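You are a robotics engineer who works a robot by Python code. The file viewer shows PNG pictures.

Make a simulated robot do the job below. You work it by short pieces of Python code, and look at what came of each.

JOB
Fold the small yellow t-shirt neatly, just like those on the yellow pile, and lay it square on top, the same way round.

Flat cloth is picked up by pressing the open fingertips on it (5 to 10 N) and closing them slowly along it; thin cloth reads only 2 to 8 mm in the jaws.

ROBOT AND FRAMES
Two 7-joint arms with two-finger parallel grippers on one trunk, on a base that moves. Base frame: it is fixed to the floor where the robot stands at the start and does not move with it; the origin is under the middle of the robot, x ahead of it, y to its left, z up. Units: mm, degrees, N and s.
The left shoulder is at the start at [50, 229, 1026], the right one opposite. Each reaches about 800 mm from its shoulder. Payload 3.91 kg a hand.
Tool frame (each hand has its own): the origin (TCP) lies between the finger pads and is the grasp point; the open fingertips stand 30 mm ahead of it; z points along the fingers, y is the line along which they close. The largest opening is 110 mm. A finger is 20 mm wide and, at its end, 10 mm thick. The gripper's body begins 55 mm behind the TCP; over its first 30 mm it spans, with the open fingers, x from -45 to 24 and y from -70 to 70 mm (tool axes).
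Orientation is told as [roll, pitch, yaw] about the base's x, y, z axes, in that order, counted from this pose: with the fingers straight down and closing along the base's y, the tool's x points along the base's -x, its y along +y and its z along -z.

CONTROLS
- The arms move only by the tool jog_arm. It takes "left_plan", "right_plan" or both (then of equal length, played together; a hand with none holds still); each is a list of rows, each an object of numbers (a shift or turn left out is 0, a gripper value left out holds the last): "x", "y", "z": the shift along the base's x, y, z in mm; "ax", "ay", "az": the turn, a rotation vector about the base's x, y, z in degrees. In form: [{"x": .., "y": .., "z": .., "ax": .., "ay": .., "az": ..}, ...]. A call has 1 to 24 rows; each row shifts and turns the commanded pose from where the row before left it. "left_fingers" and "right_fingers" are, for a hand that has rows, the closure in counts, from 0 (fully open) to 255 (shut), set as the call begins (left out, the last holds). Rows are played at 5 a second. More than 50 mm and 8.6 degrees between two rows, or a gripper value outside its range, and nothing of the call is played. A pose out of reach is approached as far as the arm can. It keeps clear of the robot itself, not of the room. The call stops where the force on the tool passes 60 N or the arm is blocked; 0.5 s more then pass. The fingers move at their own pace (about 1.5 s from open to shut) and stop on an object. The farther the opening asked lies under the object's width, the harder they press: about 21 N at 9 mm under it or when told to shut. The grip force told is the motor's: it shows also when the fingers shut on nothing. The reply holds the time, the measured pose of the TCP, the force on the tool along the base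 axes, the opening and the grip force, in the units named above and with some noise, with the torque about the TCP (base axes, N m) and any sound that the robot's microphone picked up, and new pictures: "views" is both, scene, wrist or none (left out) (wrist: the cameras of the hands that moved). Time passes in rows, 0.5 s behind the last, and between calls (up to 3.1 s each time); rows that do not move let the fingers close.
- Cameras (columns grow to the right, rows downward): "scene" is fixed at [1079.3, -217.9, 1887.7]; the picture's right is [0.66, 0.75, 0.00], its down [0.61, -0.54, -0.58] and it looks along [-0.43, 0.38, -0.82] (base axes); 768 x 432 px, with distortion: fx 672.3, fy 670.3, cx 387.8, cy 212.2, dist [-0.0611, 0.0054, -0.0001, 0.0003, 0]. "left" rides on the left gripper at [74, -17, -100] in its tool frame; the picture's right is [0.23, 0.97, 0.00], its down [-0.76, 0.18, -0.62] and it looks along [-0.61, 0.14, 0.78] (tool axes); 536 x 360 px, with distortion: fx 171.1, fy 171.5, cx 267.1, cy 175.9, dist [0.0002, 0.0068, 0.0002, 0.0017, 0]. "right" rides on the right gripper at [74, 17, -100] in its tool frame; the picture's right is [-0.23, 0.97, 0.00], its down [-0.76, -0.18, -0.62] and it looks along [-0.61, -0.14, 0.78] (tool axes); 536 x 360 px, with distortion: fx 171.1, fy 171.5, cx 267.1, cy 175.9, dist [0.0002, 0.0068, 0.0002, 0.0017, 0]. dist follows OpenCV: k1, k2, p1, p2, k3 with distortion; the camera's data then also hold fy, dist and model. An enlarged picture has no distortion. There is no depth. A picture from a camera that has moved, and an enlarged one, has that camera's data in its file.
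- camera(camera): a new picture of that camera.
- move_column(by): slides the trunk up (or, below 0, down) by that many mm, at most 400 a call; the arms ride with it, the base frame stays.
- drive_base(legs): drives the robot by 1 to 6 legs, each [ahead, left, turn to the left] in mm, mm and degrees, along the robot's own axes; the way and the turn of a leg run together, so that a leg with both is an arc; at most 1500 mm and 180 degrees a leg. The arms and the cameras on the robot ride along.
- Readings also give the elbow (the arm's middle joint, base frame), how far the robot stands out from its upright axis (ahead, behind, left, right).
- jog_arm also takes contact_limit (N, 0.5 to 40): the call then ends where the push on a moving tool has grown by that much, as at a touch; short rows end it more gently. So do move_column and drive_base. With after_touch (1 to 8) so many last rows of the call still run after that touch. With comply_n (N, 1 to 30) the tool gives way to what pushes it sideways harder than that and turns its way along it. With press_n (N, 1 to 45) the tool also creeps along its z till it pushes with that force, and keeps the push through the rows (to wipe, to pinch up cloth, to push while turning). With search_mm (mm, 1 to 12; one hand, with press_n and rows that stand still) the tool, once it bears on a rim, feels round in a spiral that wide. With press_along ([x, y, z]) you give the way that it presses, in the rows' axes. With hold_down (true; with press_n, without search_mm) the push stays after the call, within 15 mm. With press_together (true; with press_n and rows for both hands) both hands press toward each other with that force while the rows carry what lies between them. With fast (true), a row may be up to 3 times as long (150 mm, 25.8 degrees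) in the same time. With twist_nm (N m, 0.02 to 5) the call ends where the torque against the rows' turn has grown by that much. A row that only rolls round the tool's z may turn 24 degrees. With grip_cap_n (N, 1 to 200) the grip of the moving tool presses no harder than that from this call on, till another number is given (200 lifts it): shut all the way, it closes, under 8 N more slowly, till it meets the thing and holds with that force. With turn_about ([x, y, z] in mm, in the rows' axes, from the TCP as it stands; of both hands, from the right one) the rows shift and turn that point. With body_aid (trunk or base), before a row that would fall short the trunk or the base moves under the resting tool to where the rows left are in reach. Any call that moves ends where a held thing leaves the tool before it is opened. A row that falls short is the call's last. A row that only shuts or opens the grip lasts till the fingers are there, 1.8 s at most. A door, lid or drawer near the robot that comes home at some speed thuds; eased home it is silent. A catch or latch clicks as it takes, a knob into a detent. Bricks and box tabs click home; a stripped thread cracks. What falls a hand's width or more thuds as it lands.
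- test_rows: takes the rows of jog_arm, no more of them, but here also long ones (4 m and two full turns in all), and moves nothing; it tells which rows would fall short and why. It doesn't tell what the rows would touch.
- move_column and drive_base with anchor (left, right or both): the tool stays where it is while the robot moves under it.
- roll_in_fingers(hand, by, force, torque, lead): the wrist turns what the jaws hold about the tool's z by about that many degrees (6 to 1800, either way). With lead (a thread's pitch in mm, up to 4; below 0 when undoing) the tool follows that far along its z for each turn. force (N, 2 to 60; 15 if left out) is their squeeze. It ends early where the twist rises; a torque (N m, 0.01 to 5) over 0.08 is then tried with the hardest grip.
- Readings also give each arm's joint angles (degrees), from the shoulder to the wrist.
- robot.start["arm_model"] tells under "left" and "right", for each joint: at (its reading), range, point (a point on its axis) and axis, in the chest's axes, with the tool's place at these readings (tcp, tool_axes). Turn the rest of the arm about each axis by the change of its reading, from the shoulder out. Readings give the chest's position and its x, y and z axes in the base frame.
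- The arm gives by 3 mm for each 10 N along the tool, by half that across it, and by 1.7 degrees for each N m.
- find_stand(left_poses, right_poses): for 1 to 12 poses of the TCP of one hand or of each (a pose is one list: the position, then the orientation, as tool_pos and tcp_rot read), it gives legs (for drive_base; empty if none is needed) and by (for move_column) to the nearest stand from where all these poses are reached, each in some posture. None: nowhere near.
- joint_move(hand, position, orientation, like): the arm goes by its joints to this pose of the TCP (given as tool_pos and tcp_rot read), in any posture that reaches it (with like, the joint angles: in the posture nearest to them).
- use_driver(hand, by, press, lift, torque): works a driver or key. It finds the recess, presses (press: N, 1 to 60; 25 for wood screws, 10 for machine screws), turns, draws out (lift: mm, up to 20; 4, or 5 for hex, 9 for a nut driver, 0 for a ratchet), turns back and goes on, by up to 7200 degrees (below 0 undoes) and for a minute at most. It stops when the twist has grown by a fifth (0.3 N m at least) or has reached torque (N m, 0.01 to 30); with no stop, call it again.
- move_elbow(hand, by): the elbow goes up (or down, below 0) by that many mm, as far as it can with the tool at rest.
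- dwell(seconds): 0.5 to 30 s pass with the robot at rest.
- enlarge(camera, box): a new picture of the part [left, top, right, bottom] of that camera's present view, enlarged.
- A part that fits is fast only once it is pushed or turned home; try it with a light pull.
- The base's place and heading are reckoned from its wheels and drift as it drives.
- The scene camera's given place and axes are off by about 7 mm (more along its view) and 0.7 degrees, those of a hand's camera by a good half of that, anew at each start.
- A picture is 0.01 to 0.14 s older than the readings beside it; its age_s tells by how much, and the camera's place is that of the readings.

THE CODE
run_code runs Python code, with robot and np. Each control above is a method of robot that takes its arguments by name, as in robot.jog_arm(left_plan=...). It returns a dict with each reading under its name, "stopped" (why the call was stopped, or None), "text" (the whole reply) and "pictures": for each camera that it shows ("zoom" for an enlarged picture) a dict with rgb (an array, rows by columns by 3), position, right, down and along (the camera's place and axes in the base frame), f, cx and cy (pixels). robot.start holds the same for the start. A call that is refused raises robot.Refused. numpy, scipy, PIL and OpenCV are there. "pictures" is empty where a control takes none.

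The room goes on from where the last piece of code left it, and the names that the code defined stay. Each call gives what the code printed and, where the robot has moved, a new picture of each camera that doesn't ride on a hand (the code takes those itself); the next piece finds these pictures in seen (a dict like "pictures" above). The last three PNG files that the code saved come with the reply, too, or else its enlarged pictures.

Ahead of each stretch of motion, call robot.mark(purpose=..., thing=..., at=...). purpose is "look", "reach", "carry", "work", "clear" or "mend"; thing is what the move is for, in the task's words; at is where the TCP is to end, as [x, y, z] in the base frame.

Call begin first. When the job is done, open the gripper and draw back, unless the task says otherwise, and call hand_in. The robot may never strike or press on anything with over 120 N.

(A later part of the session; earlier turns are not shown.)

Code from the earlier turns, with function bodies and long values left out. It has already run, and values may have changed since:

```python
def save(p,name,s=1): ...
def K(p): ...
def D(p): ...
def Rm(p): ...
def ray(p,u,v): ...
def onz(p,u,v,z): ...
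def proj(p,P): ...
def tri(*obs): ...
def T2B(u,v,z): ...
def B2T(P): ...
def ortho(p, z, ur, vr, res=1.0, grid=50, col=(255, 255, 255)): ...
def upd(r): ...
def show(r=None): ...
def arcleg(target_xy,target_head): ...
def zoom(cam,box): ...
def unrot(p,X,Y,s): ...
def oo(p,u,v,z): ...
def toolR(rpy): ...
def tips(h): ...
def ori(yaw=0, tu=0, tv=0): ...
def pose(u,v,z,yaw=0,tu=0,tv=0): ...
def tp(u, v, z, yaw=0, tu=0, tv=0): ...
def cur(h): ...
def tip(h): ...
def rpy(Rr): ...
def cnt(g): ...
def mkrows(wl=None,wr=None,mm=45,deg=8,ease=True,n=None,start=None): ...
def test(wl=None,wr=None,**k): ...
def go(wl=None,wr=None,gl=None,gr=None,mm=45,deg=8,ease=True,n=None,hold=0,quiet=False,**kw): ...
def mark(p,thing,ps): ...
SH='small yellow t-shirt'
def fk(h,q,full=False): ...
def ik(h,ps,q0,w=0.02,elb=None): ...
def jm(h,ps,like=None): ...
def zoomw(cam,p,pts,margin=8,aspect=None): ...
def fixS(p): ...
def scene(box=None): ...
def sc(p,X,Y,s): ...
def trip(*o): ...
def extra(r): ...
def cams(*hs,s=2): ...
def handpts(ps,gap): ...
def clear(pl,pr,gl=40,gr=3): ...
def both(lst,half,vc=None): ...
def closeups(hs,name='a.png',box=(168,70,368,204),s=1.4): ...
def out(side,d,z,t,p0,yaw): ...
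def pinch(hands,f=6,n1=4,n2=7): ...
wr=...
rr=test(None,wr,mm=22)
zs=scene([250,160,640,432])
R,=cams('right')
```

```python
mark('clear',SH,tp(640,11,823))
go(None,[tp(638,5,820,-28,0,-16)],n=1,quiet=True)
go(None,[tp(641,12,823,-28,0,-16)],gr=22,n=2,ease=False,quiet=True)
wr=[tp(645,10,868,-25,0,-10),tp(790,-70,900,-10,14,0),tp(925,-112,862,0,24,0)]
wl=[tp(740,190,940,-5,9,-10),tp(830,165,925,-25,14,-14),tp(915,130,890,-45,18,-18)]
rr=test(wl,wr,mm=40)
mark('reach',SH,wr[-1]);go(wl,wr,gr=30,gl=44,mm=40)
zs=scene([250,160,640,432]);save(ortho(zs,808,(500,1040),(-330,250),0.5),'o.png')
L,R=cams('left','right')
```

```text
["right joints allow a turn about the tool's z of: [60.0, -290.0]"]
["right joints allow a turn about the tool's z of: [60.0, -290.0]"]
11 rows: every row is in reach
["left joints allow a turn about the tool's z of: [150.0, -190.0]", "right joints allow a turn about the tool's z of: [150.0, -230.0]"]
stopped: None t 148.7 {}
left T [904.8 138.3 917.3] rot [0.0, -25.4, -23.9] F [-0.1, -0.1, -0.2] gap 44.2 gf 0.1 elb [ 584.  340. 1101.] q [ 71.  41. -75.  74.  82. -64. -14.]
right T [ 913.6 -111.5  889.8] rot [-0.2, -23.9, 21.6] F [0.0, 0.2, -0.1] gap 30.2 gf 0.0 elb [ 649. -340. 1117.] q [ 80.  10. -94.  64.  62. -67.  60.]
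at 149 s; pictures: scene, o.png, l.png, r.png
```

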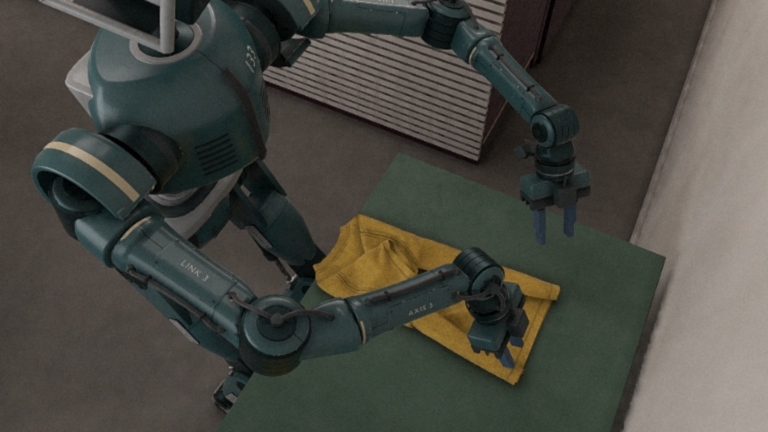

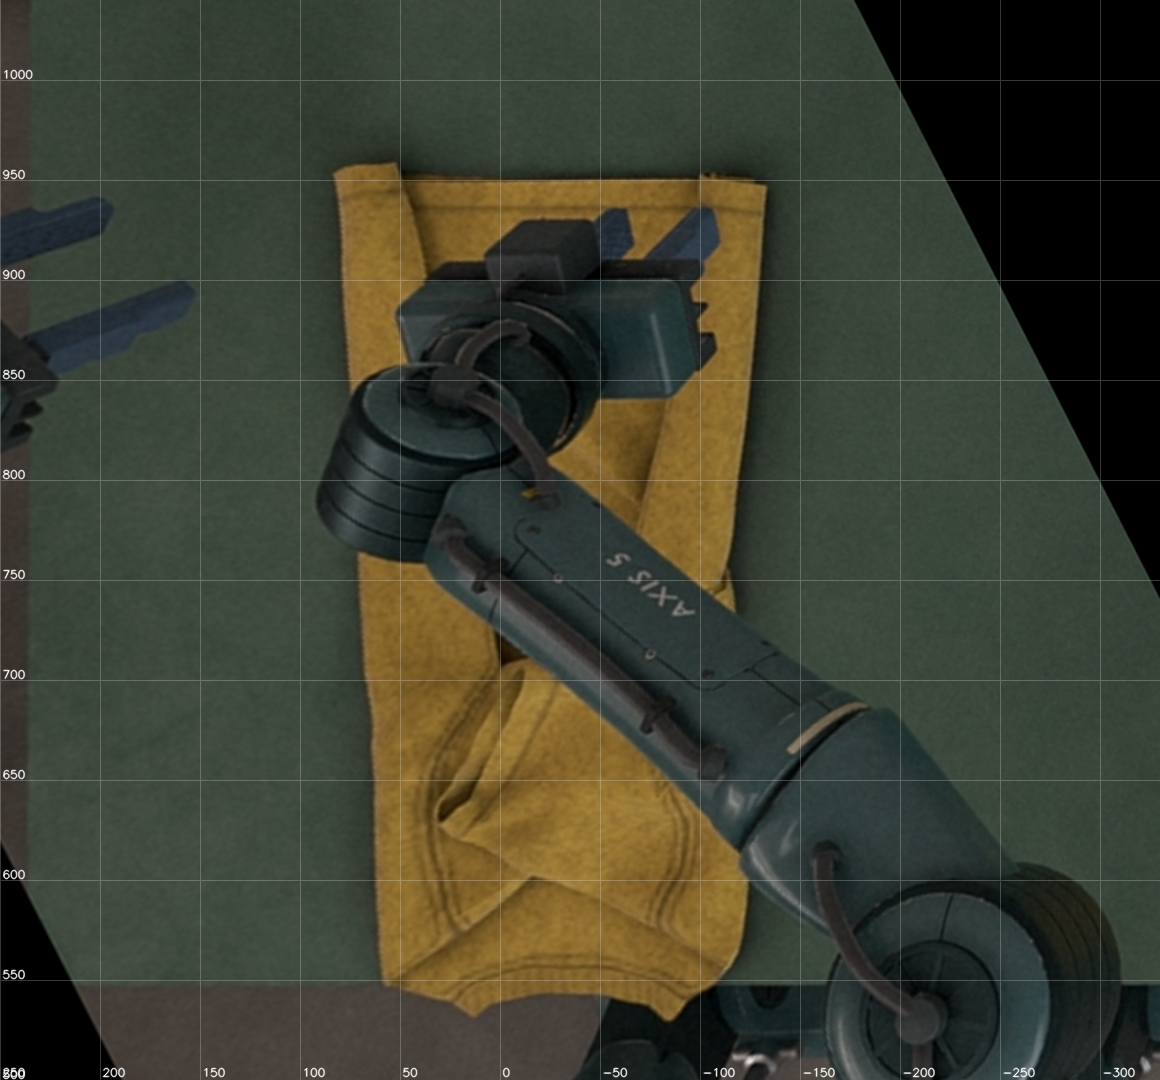

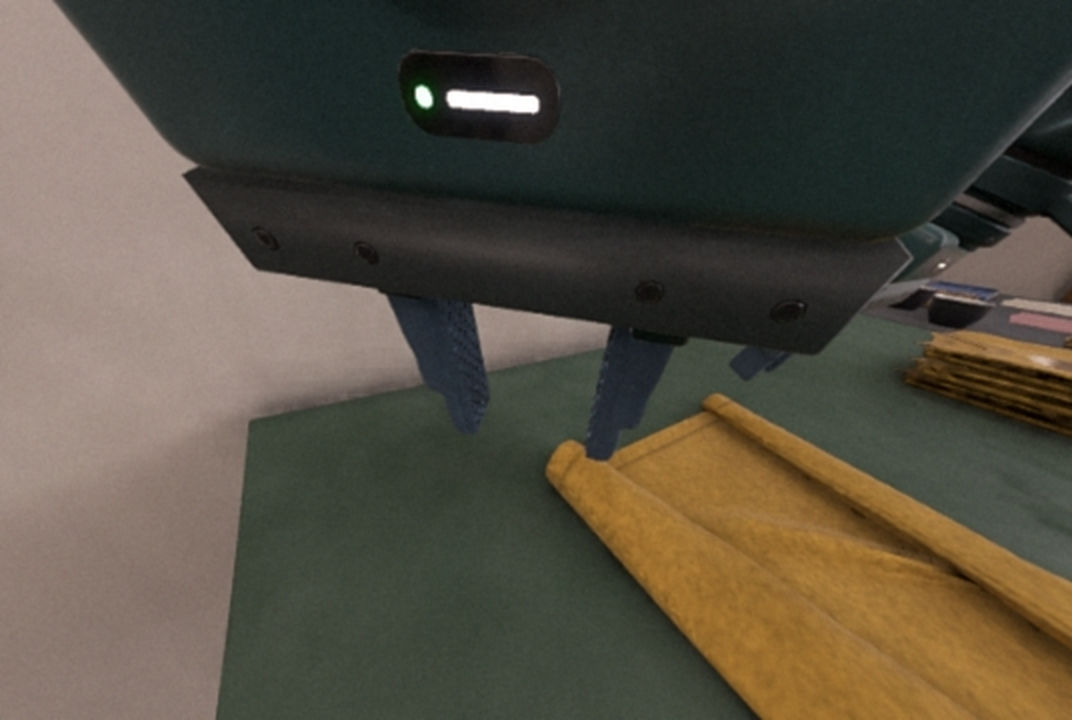

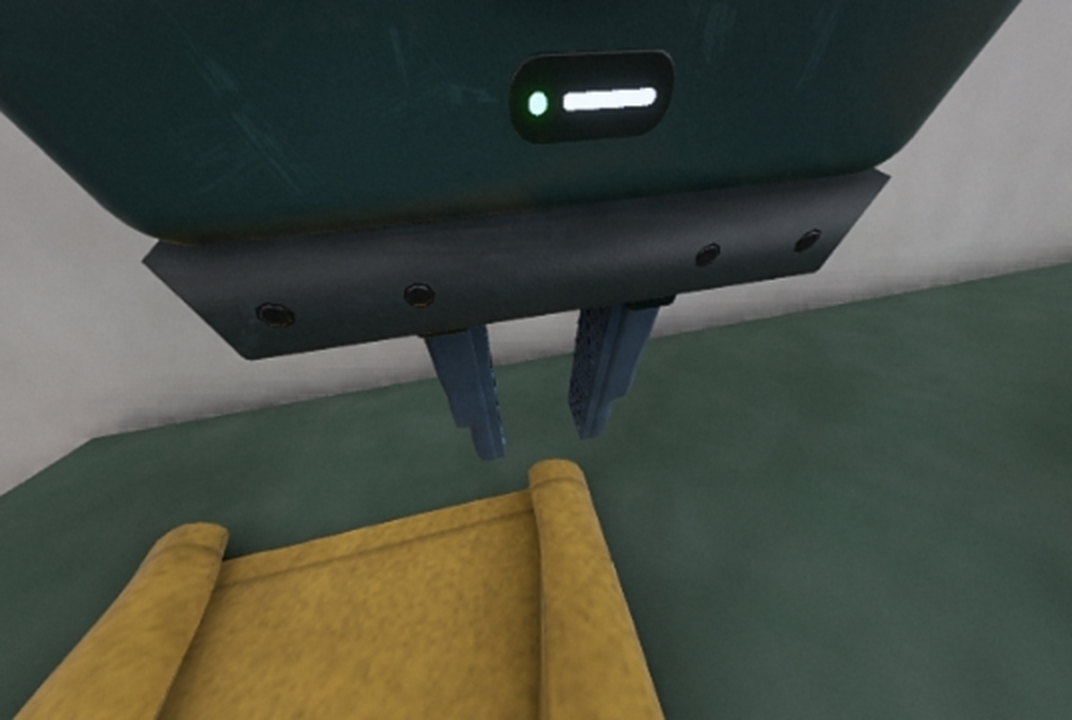

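```python
z1=scene([520,272,580,306]);z2=scene([485,356,545,390])
save(np.vstack([z1['rgb'],z2['rgb']]),'a.png',1.3)
zr=zoom('right',[225,75,315,135]);zl=zoom('left',[150,90,280,177])
save(np.hstack([np.rot90(zl['rgb'],2),np.rot90(zr['rgb'],2)]),'b.png',1.5)
save(np.hstack([ortho(R,803,(880,1000),(-170,110),0.4),ortho(R,818,(880,1000),(-170,110),0.4)]),'c.png')
```

```text
at 149 s; pictures: a.png, b.png, c.png
```

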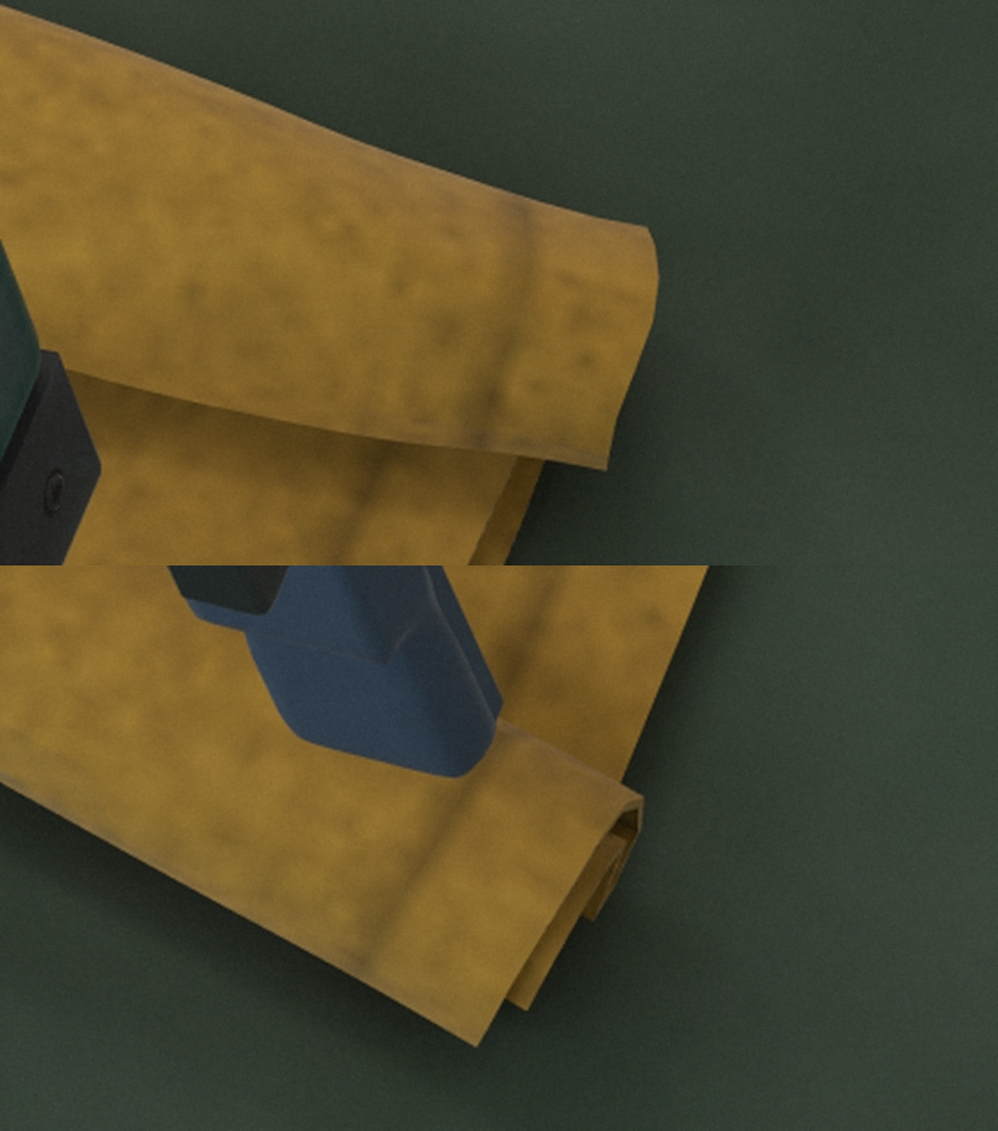

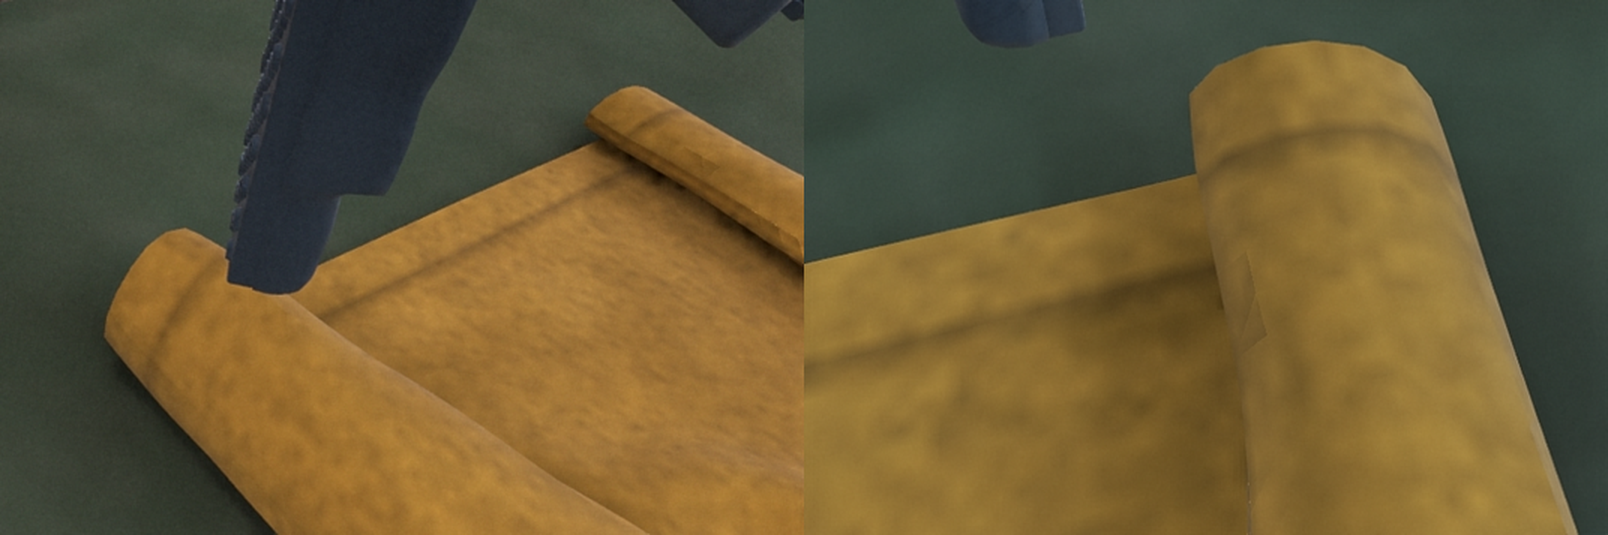

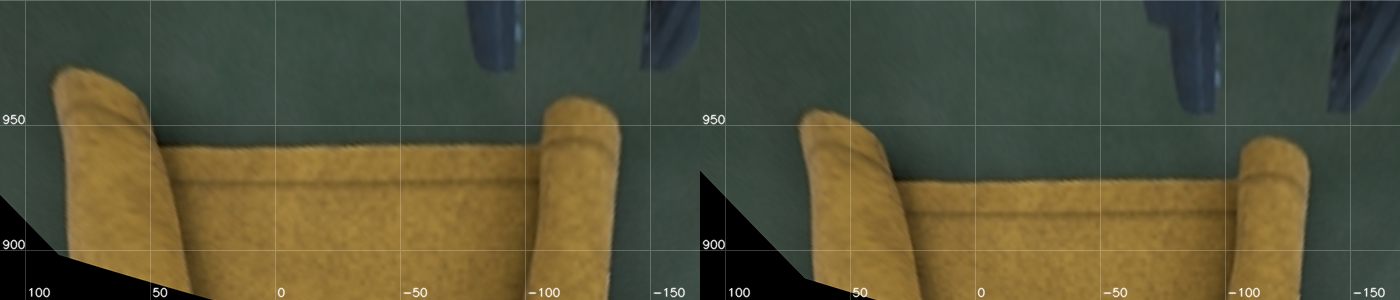

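```python
print(trip(unrot(zl,185,229,1.5),sc(z1,607,470,1.3)))
wl=[tp(925,90,865,-15,22,-8),tp(941,50,840,6,24,0),tp(944,49,812.5,8,24,0)]
wr=[tp(928,-110,850,0,23,0),tp(932,-108,835,0,22,0),tp(934,-107,809.5,0,22,0)]
print(clear(wl[-1],wr[-1],30,30))
rr=test(wl,wr,mm=20)
if 'every row' in rr['text'] and clear(wl[-1],wr[-1],30,30)>18:
    mark('reach',SH,wr[-1]);go(wl,wr,gl=30,gr=30,mm=20)
    zz=closeups(['left','right'],'a.png')
```

```text
(array([963. ,  52. , 812.5]), array([4.2, 4.2]))
29.388877479487842
10 rows: every row is in reach
["left joints allow a turn about the tool's z of: [230.0, -160.0]", "right joints allow a turn about the tool's z of: [120.0, -230.0]"]
stopped: None t 151.1 {}
left T [932.5  48.9 840.2] rot [-3.1, -24.0, 29.9] F [0.1, -0.3, 0.9] gap 30.2 gf 0.0 elb [ 627.  236. 1070.] q [ 69.  19. -84.  62.  54. -64.  57.]
right T [ 922.5 -107.   837.4] rot [-0.1, -21.9, 21.5] F [-0.1, 0.2, 0.2] gap 30.2 gf 0.1 elb [ 644. -311. 1088.] q [ 74.   5. -94.  52.  62. -62.  55.]
at 151 s; pictures: scene, a.png
```

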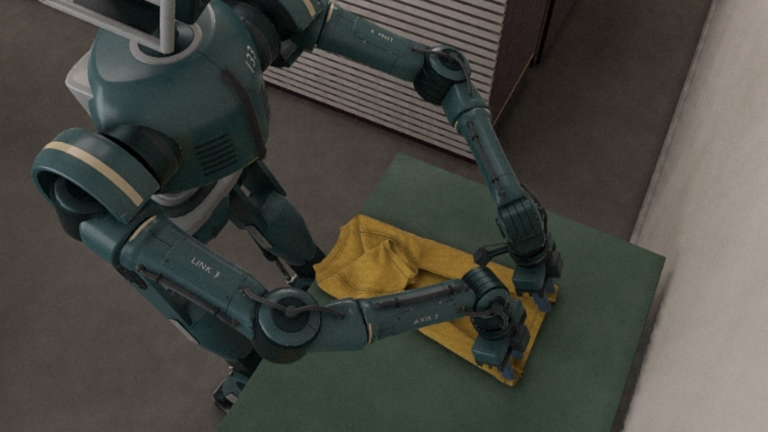

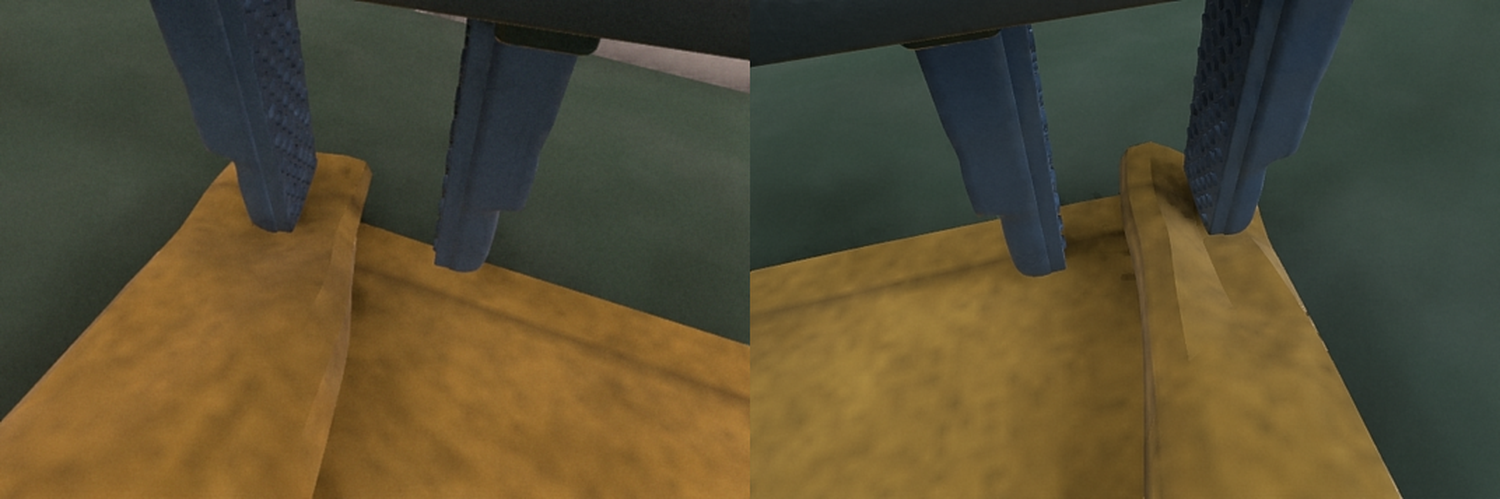

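```python
r=upd(robot.jog_arm(left_plan=[{'x':0}]*3,right_plan=[{'x':0}]*3,left_fingers=255,right_fingers=255));show(r)
zz=closeups(['left','right'],'a.png')
```

```text
stopped: None t 152.3 {}
left T [932.9  49.2 839.7] rot [-3.5, -23.8, 30.1] F [0.2, -0.6, 0.6] gap 2.1 gf 20.8 elb [ 627.  236. 1070.] q [ 69.  19. -84.  62.  55. -64.  57.]
right T [ 922.4 -107.1  837.9] rot [0.0, -21.9, 21.5] F [-0.3, -0.1, 0.6] gap 3.4 gf 20.7 elb [ 643. -312. 1089.] q [ 74.   5. -94.  52.  62. -62.  55.]
at 152 s; pictures: scene, a.png
```

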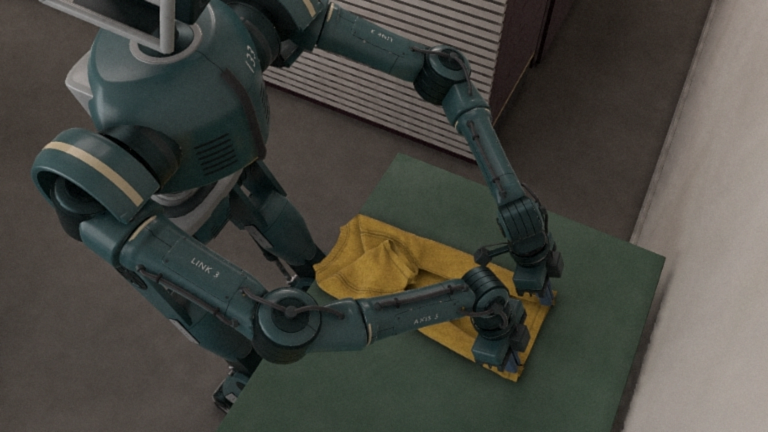

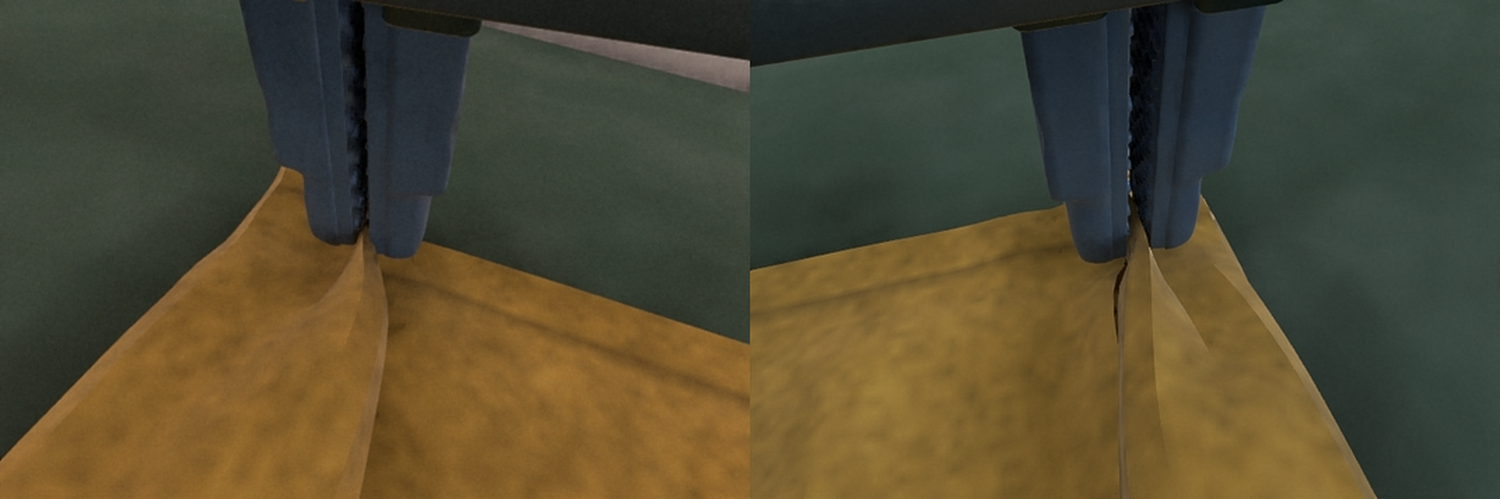

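```python
wl=[tp(946,52,828,8,24,-10),tp(947,48,830,6,24,-18),tp(947,41,818,4,24,-22)]
wr=[tp(937,-100,828,0,23,7),tp(940,-78,832,0,24,15),tp(943,-57,818,0,25,20)]
c=min(clear(a,b,22,22) for a,b in zip(wl,wr));print(c)
rr=test(wl,wr,mm=12)
if 'every row' in rr['text'] and c>18:
    mark('work',SH,wr[-1]);go(wl,wr,mm=12)
    zs=scene([250,160,640,432]);save(ortho(zs,808,(500,1040),(-330,250),0.5),'o.png')
    L,R=cams('left','right')
```

```text
37.40639906505011
7 rows: every row is in reach
["left joints allow a turn about the tool's z of: [210.0, -140.0]", "right joints allow a turn about the tool's z of: [130.0, -220.0]"]
stopped: None t 154.2 {}
left T [934.8  51.7 843.1] rot [-24.7, -21.7, 30.1] F [0.2, 0.1, 0.1] gap 2.1 gf 20.7 elb [ 605.  273. 1050.] q [ 63.  26. -73.  63.  72. -51.  36.]
right T [931.2 -67.7 842.6] rot [21.7, -24.5, 16.2] F [-0.3, -0.2, -0.2] gap 3.4 gf 21.6 elb [ 637. -330. 1069.] q [ 70.   8. -87.  54.  68. -46.  50.]
at 154 s; pictures: scene, o.png, l.png, r.png
```

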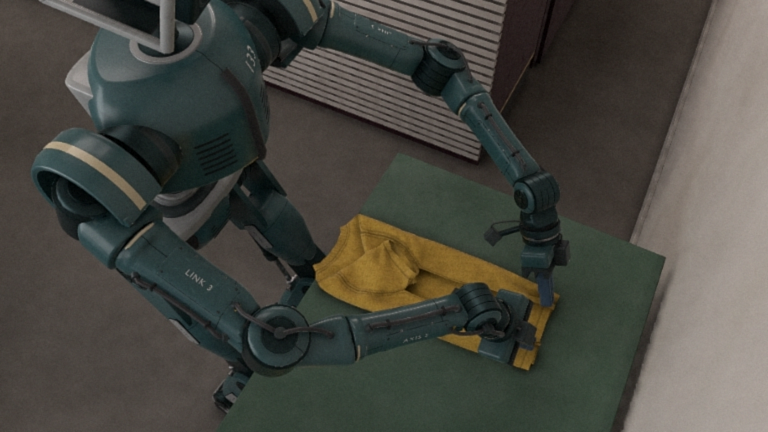

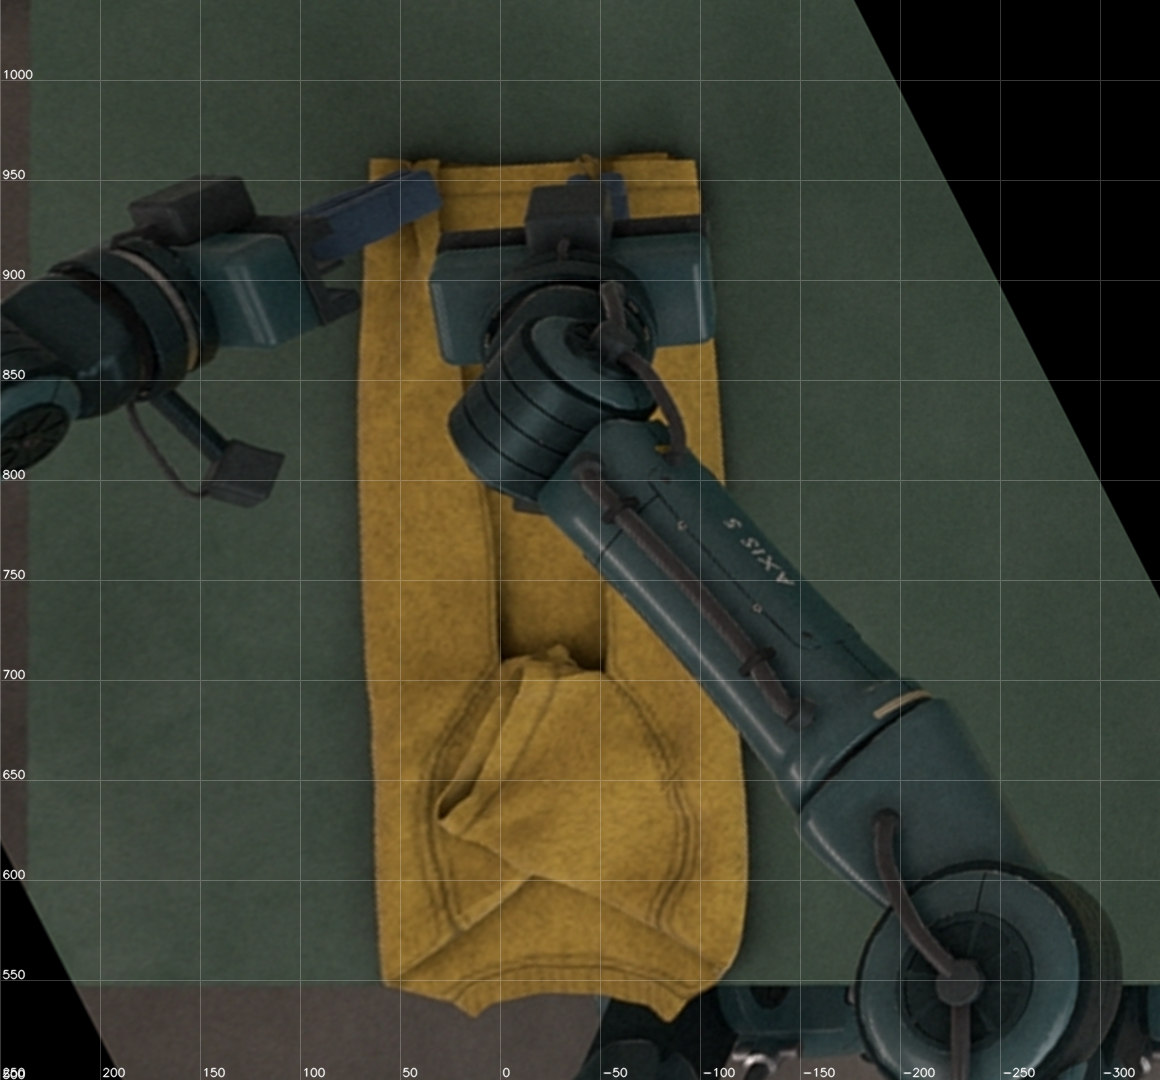

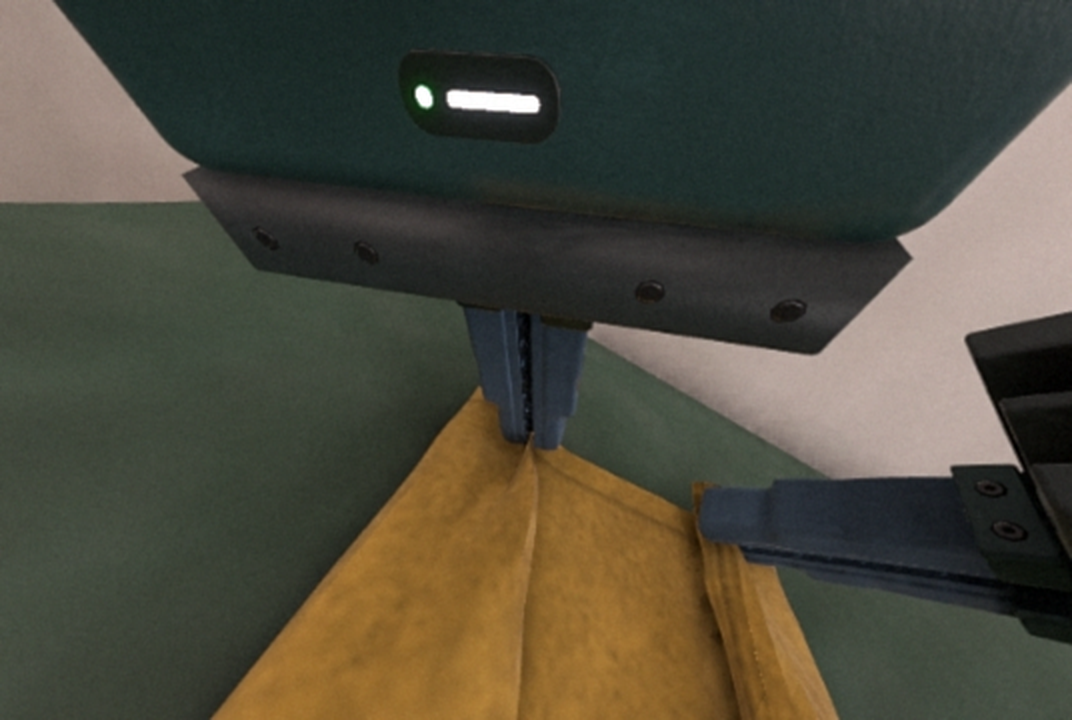

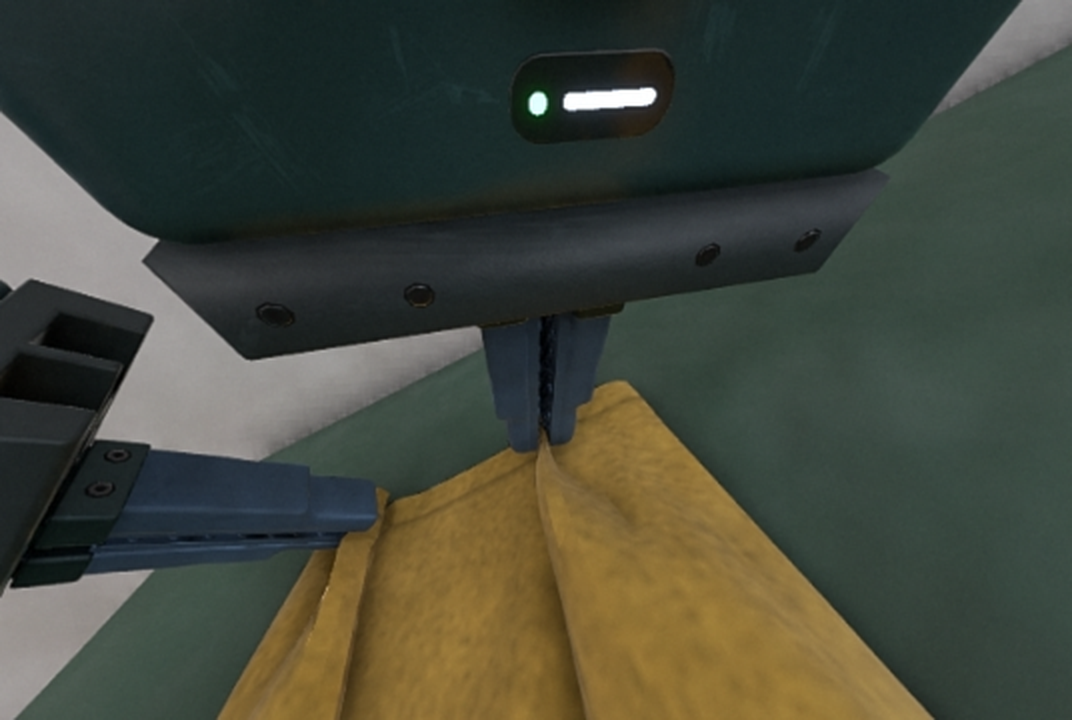

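```python
wl=[tp(947,60,818,4,24,-8)];wr=[tp(944,-63,816,0,24,8)]
print(clear(wl[0],wr[0],22,22))
mark('work',SH,wl[-1]);go(wl,wr,mm=8,deg=4)
zs=scene([400,230,620,400]);save(ortho(zs,808,(760,1000),(-170,150),0.35),'o.png')
zz=closeups(['left','right'],'a.png',box=(118,10,418,210))
```

```text
21.14486098960949
["left joints allow a turn about the tool's z of: [220.0, -170.0]", "right joints allow a turn about the tool's z of: [130.0, -220.0]"]
stopped: None t 155.8 {}
left T [935.2  64.  845.6] rot [-10.5, -23.1, 27.6] F [0.2, -0.4, 0.1] gap 2.1 gf 20.7 elb [ 616.  262. 1065.] q [ 67.  24. -79.  64.  61. -59.  47.]
right T [931.5 -66.9 843.4] rot [8.3, -24.0, 19.8] F [0.2, -0.1, 0.1] gap 3.4 gf 21.1 elb [ 642. -294. 1084.] q [ 73.   2. -91.  48.  64. -56.  53.]
at 156 s; pictures: scene, o.png, a.png
```

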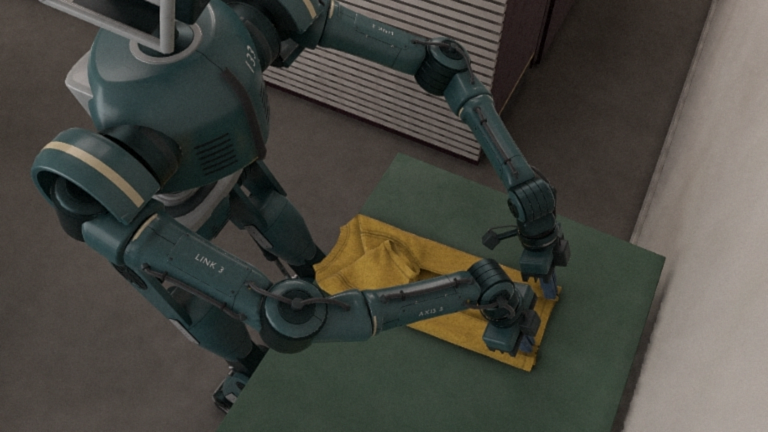

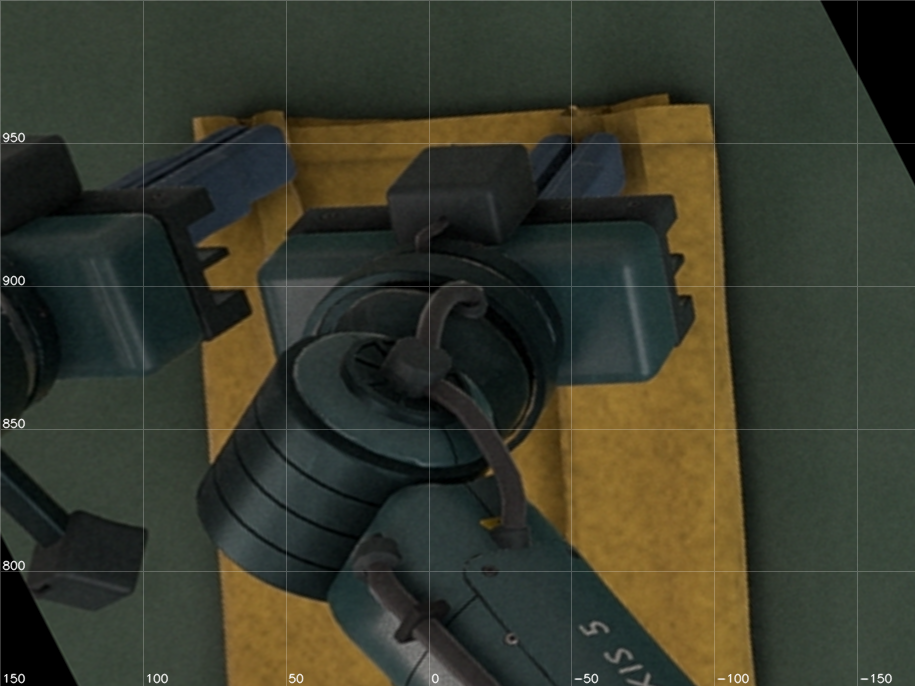

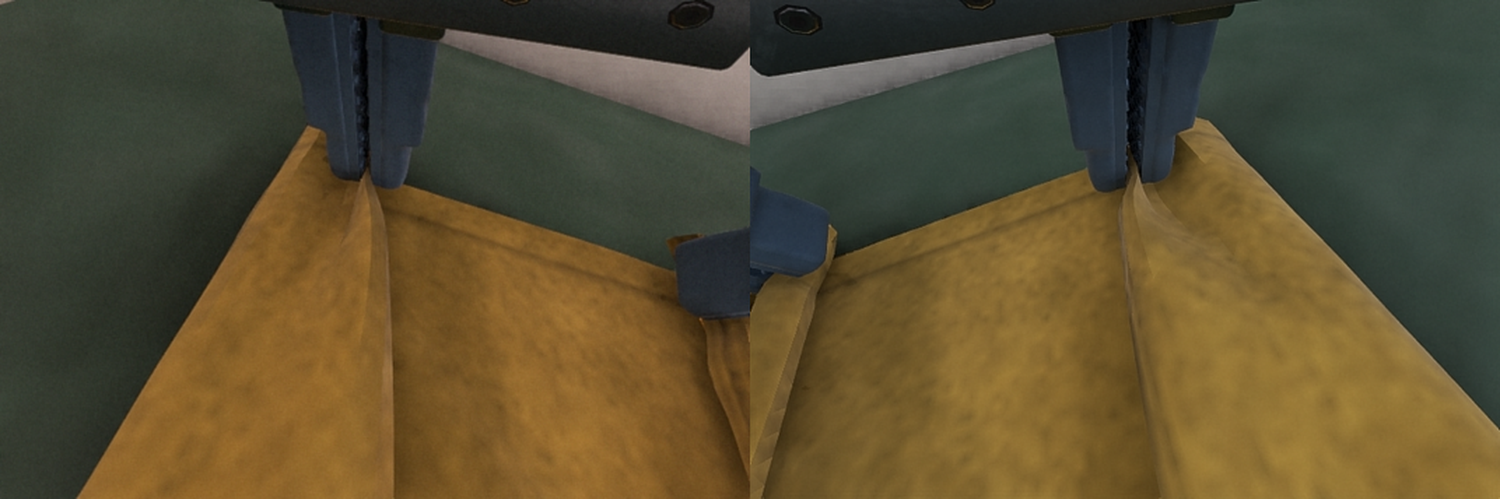

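```python
mark('clear',SH,tp(947,59,822))
go([tp(947,58,821,4,24,-10)],[tp(944,-61,819,0,24,10)],gl=16,gr=16,n=2,ease=False,quiet=True)
wl=[tp(944,62,850,-5,23,-12),tp(945,95,868,-45,18,-18)];wr=[tp(941,-66,850,5,23,12),tp(946,-118,868,45,18,18)]
mark('reach',SH,wl[-1]);go(wl,wr,mm=25)
zs=scene([250,160,640,432]);save(ortho(zs,810,(500,1040),(-230,200),0.5),'o.png')
zl=zoom('left',[150,20,370,180]);zr=zoom('right',[166,20,386,180])
save(np.hstack([np.rot90(zl['rgb'],2),np.rot90(zr['rgb'],2)]),'a.png',1.5)
save(np.hstack([ortho(zl,810,(880,1000),(0,130),0.3),ortho(zr,810,(880,1000),(-150,-20),0.3)]),'b.png')
```

```text
["left joints allow a turn about the tool's z of: [220.0, -170.0]", "right joints allow a turn about the tool's z of: [130.0, -220.0]"]
["left joints allow a turn about the tool's z of: [150.0, -190.0]", "right joints allow a turn about the tool's z of: [180.0, -160.0]"]
stopped: None t 158.6 {}
left T [935.9 104.8 895.9] rot [-0.4, -25.5, -23.7] F [0.1, -0.2, 0.1] gap 16.1 gf 0.1 elb [ 610.  296. 1091.] q [ 71.  31. -75.  62.  81. -62. -18.]
right T [ 936.8 -127.4  895. ] rot [0.5, -25.5, 66.2] F [-0.1, 0.0, -0.1] gap 16.4 gf 0.1 elb [ 642. -366. 1104.] q [ 76.  15. -85.  56.  81. -58.  -5.]
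at 159 s; pictures: scene, o.png, a.png, b.png
```

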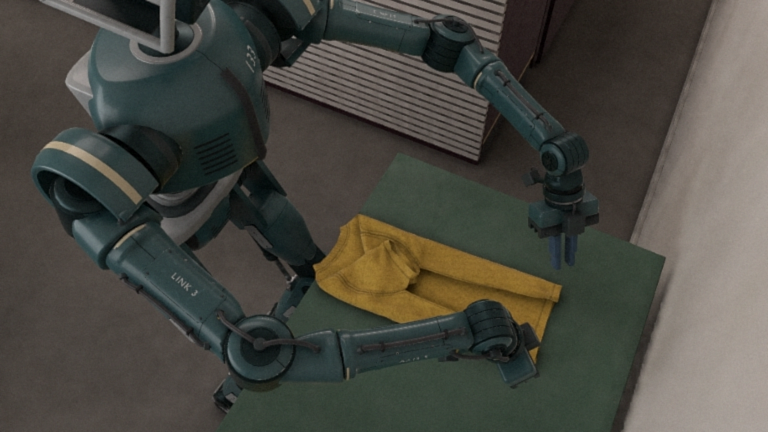

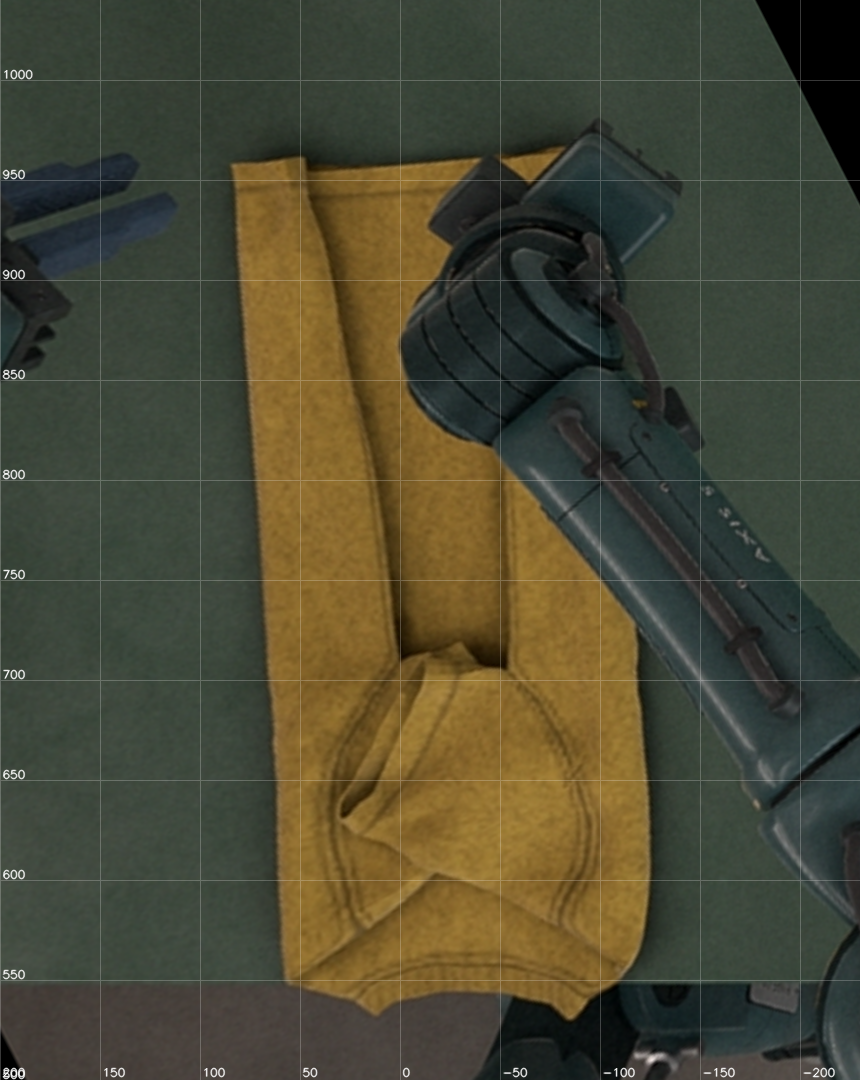

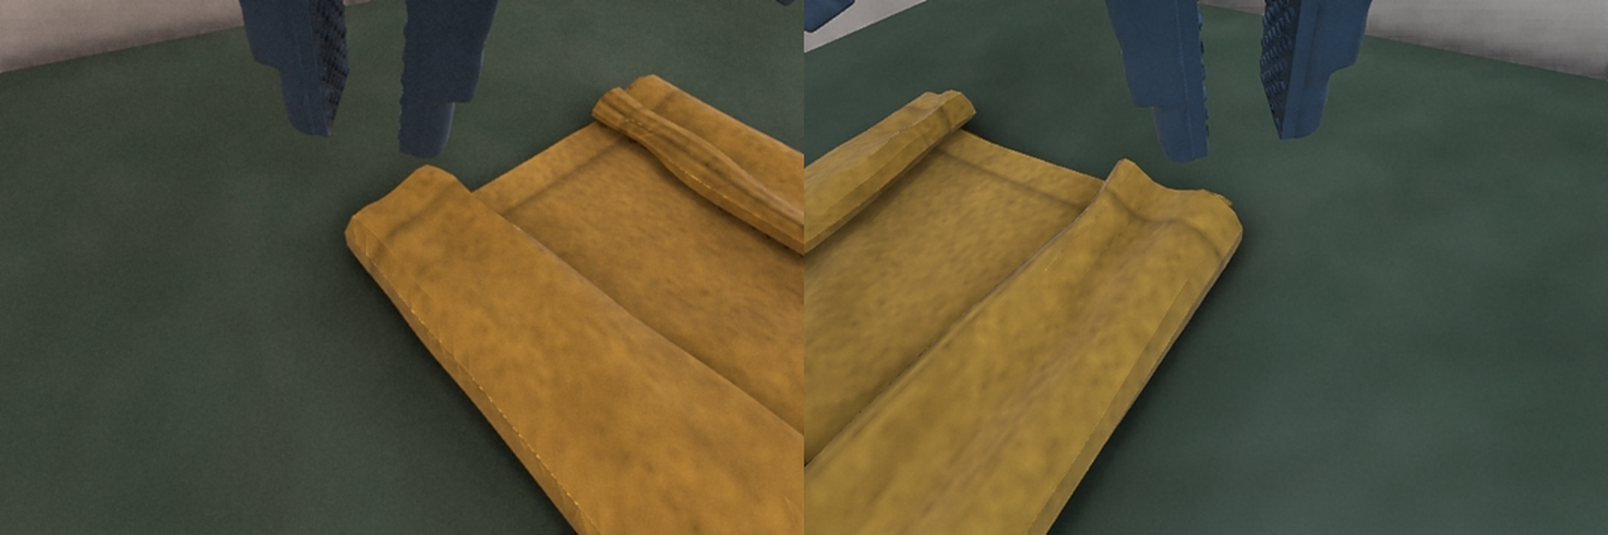

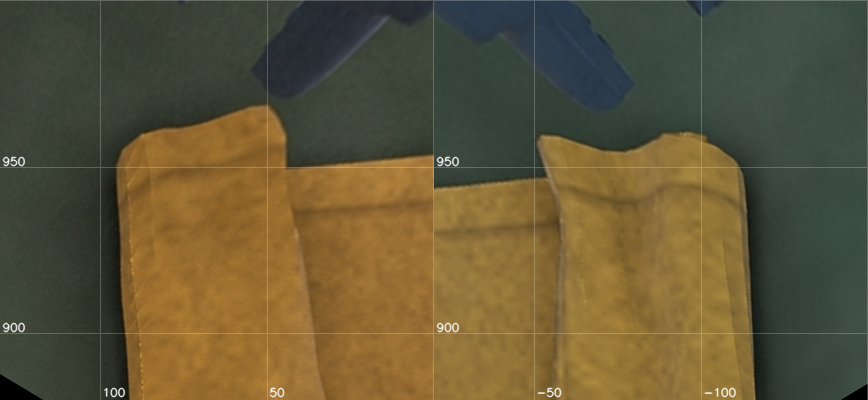

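```python
def dg(u,v,z,yaw,t): return tp(u,v,z,yaw,t*np.cos(np.radians(yaw)),t*np.sin(np.radians(yaw)))
wl=[dg(950,84,840,-52,27),dg(950,81,812,-52,27)];wr=[dg(949,-104,840,57,27),dg(949,-100,810,57,27)]
rr=test(wl,wr,mm=20);print(clear(wl[-1],wr[-1],40,40))
if 'every row' in rr['text']:
    mark('reach',SH,wl[-1]);go(wl,wr,gl=40,gr=40,mm=16)
    zz=closeups(['left','right'],'a.png')
    zs=scene([480,260,600,390]);save(zs,'b.png',1.6)
```

```text
5 rows: every row is in reach
127.11597496402634
["left joints allow a turn about the tool's z of: [140.0, -200.0]", "right joints allow a turn about the tool's z of: [200.0, -140.0]"]
stopped: None t 160.6 {}
left T [941.7  91.  838.2] rot [0.1, -27.0, -30.6] F [0.1, 0.3, 1.2] gap 40.0 gf 0.1 elb [ 613.  268. 1062.] q [ 66.  25. -74.  52.  84. -57. -32.]
right T [ 941.8 -111.2  837. ] rot [0.0, -26.8, 78.0] F [0.1, 0.0, 0.0] gap 40.4 gf 0.0 elb [ 638. -325. 1072.] q [ 70.   7. -82.  40.  86. -54. -29.]
at 161 s; pictures: scene, a.png, b.png
```

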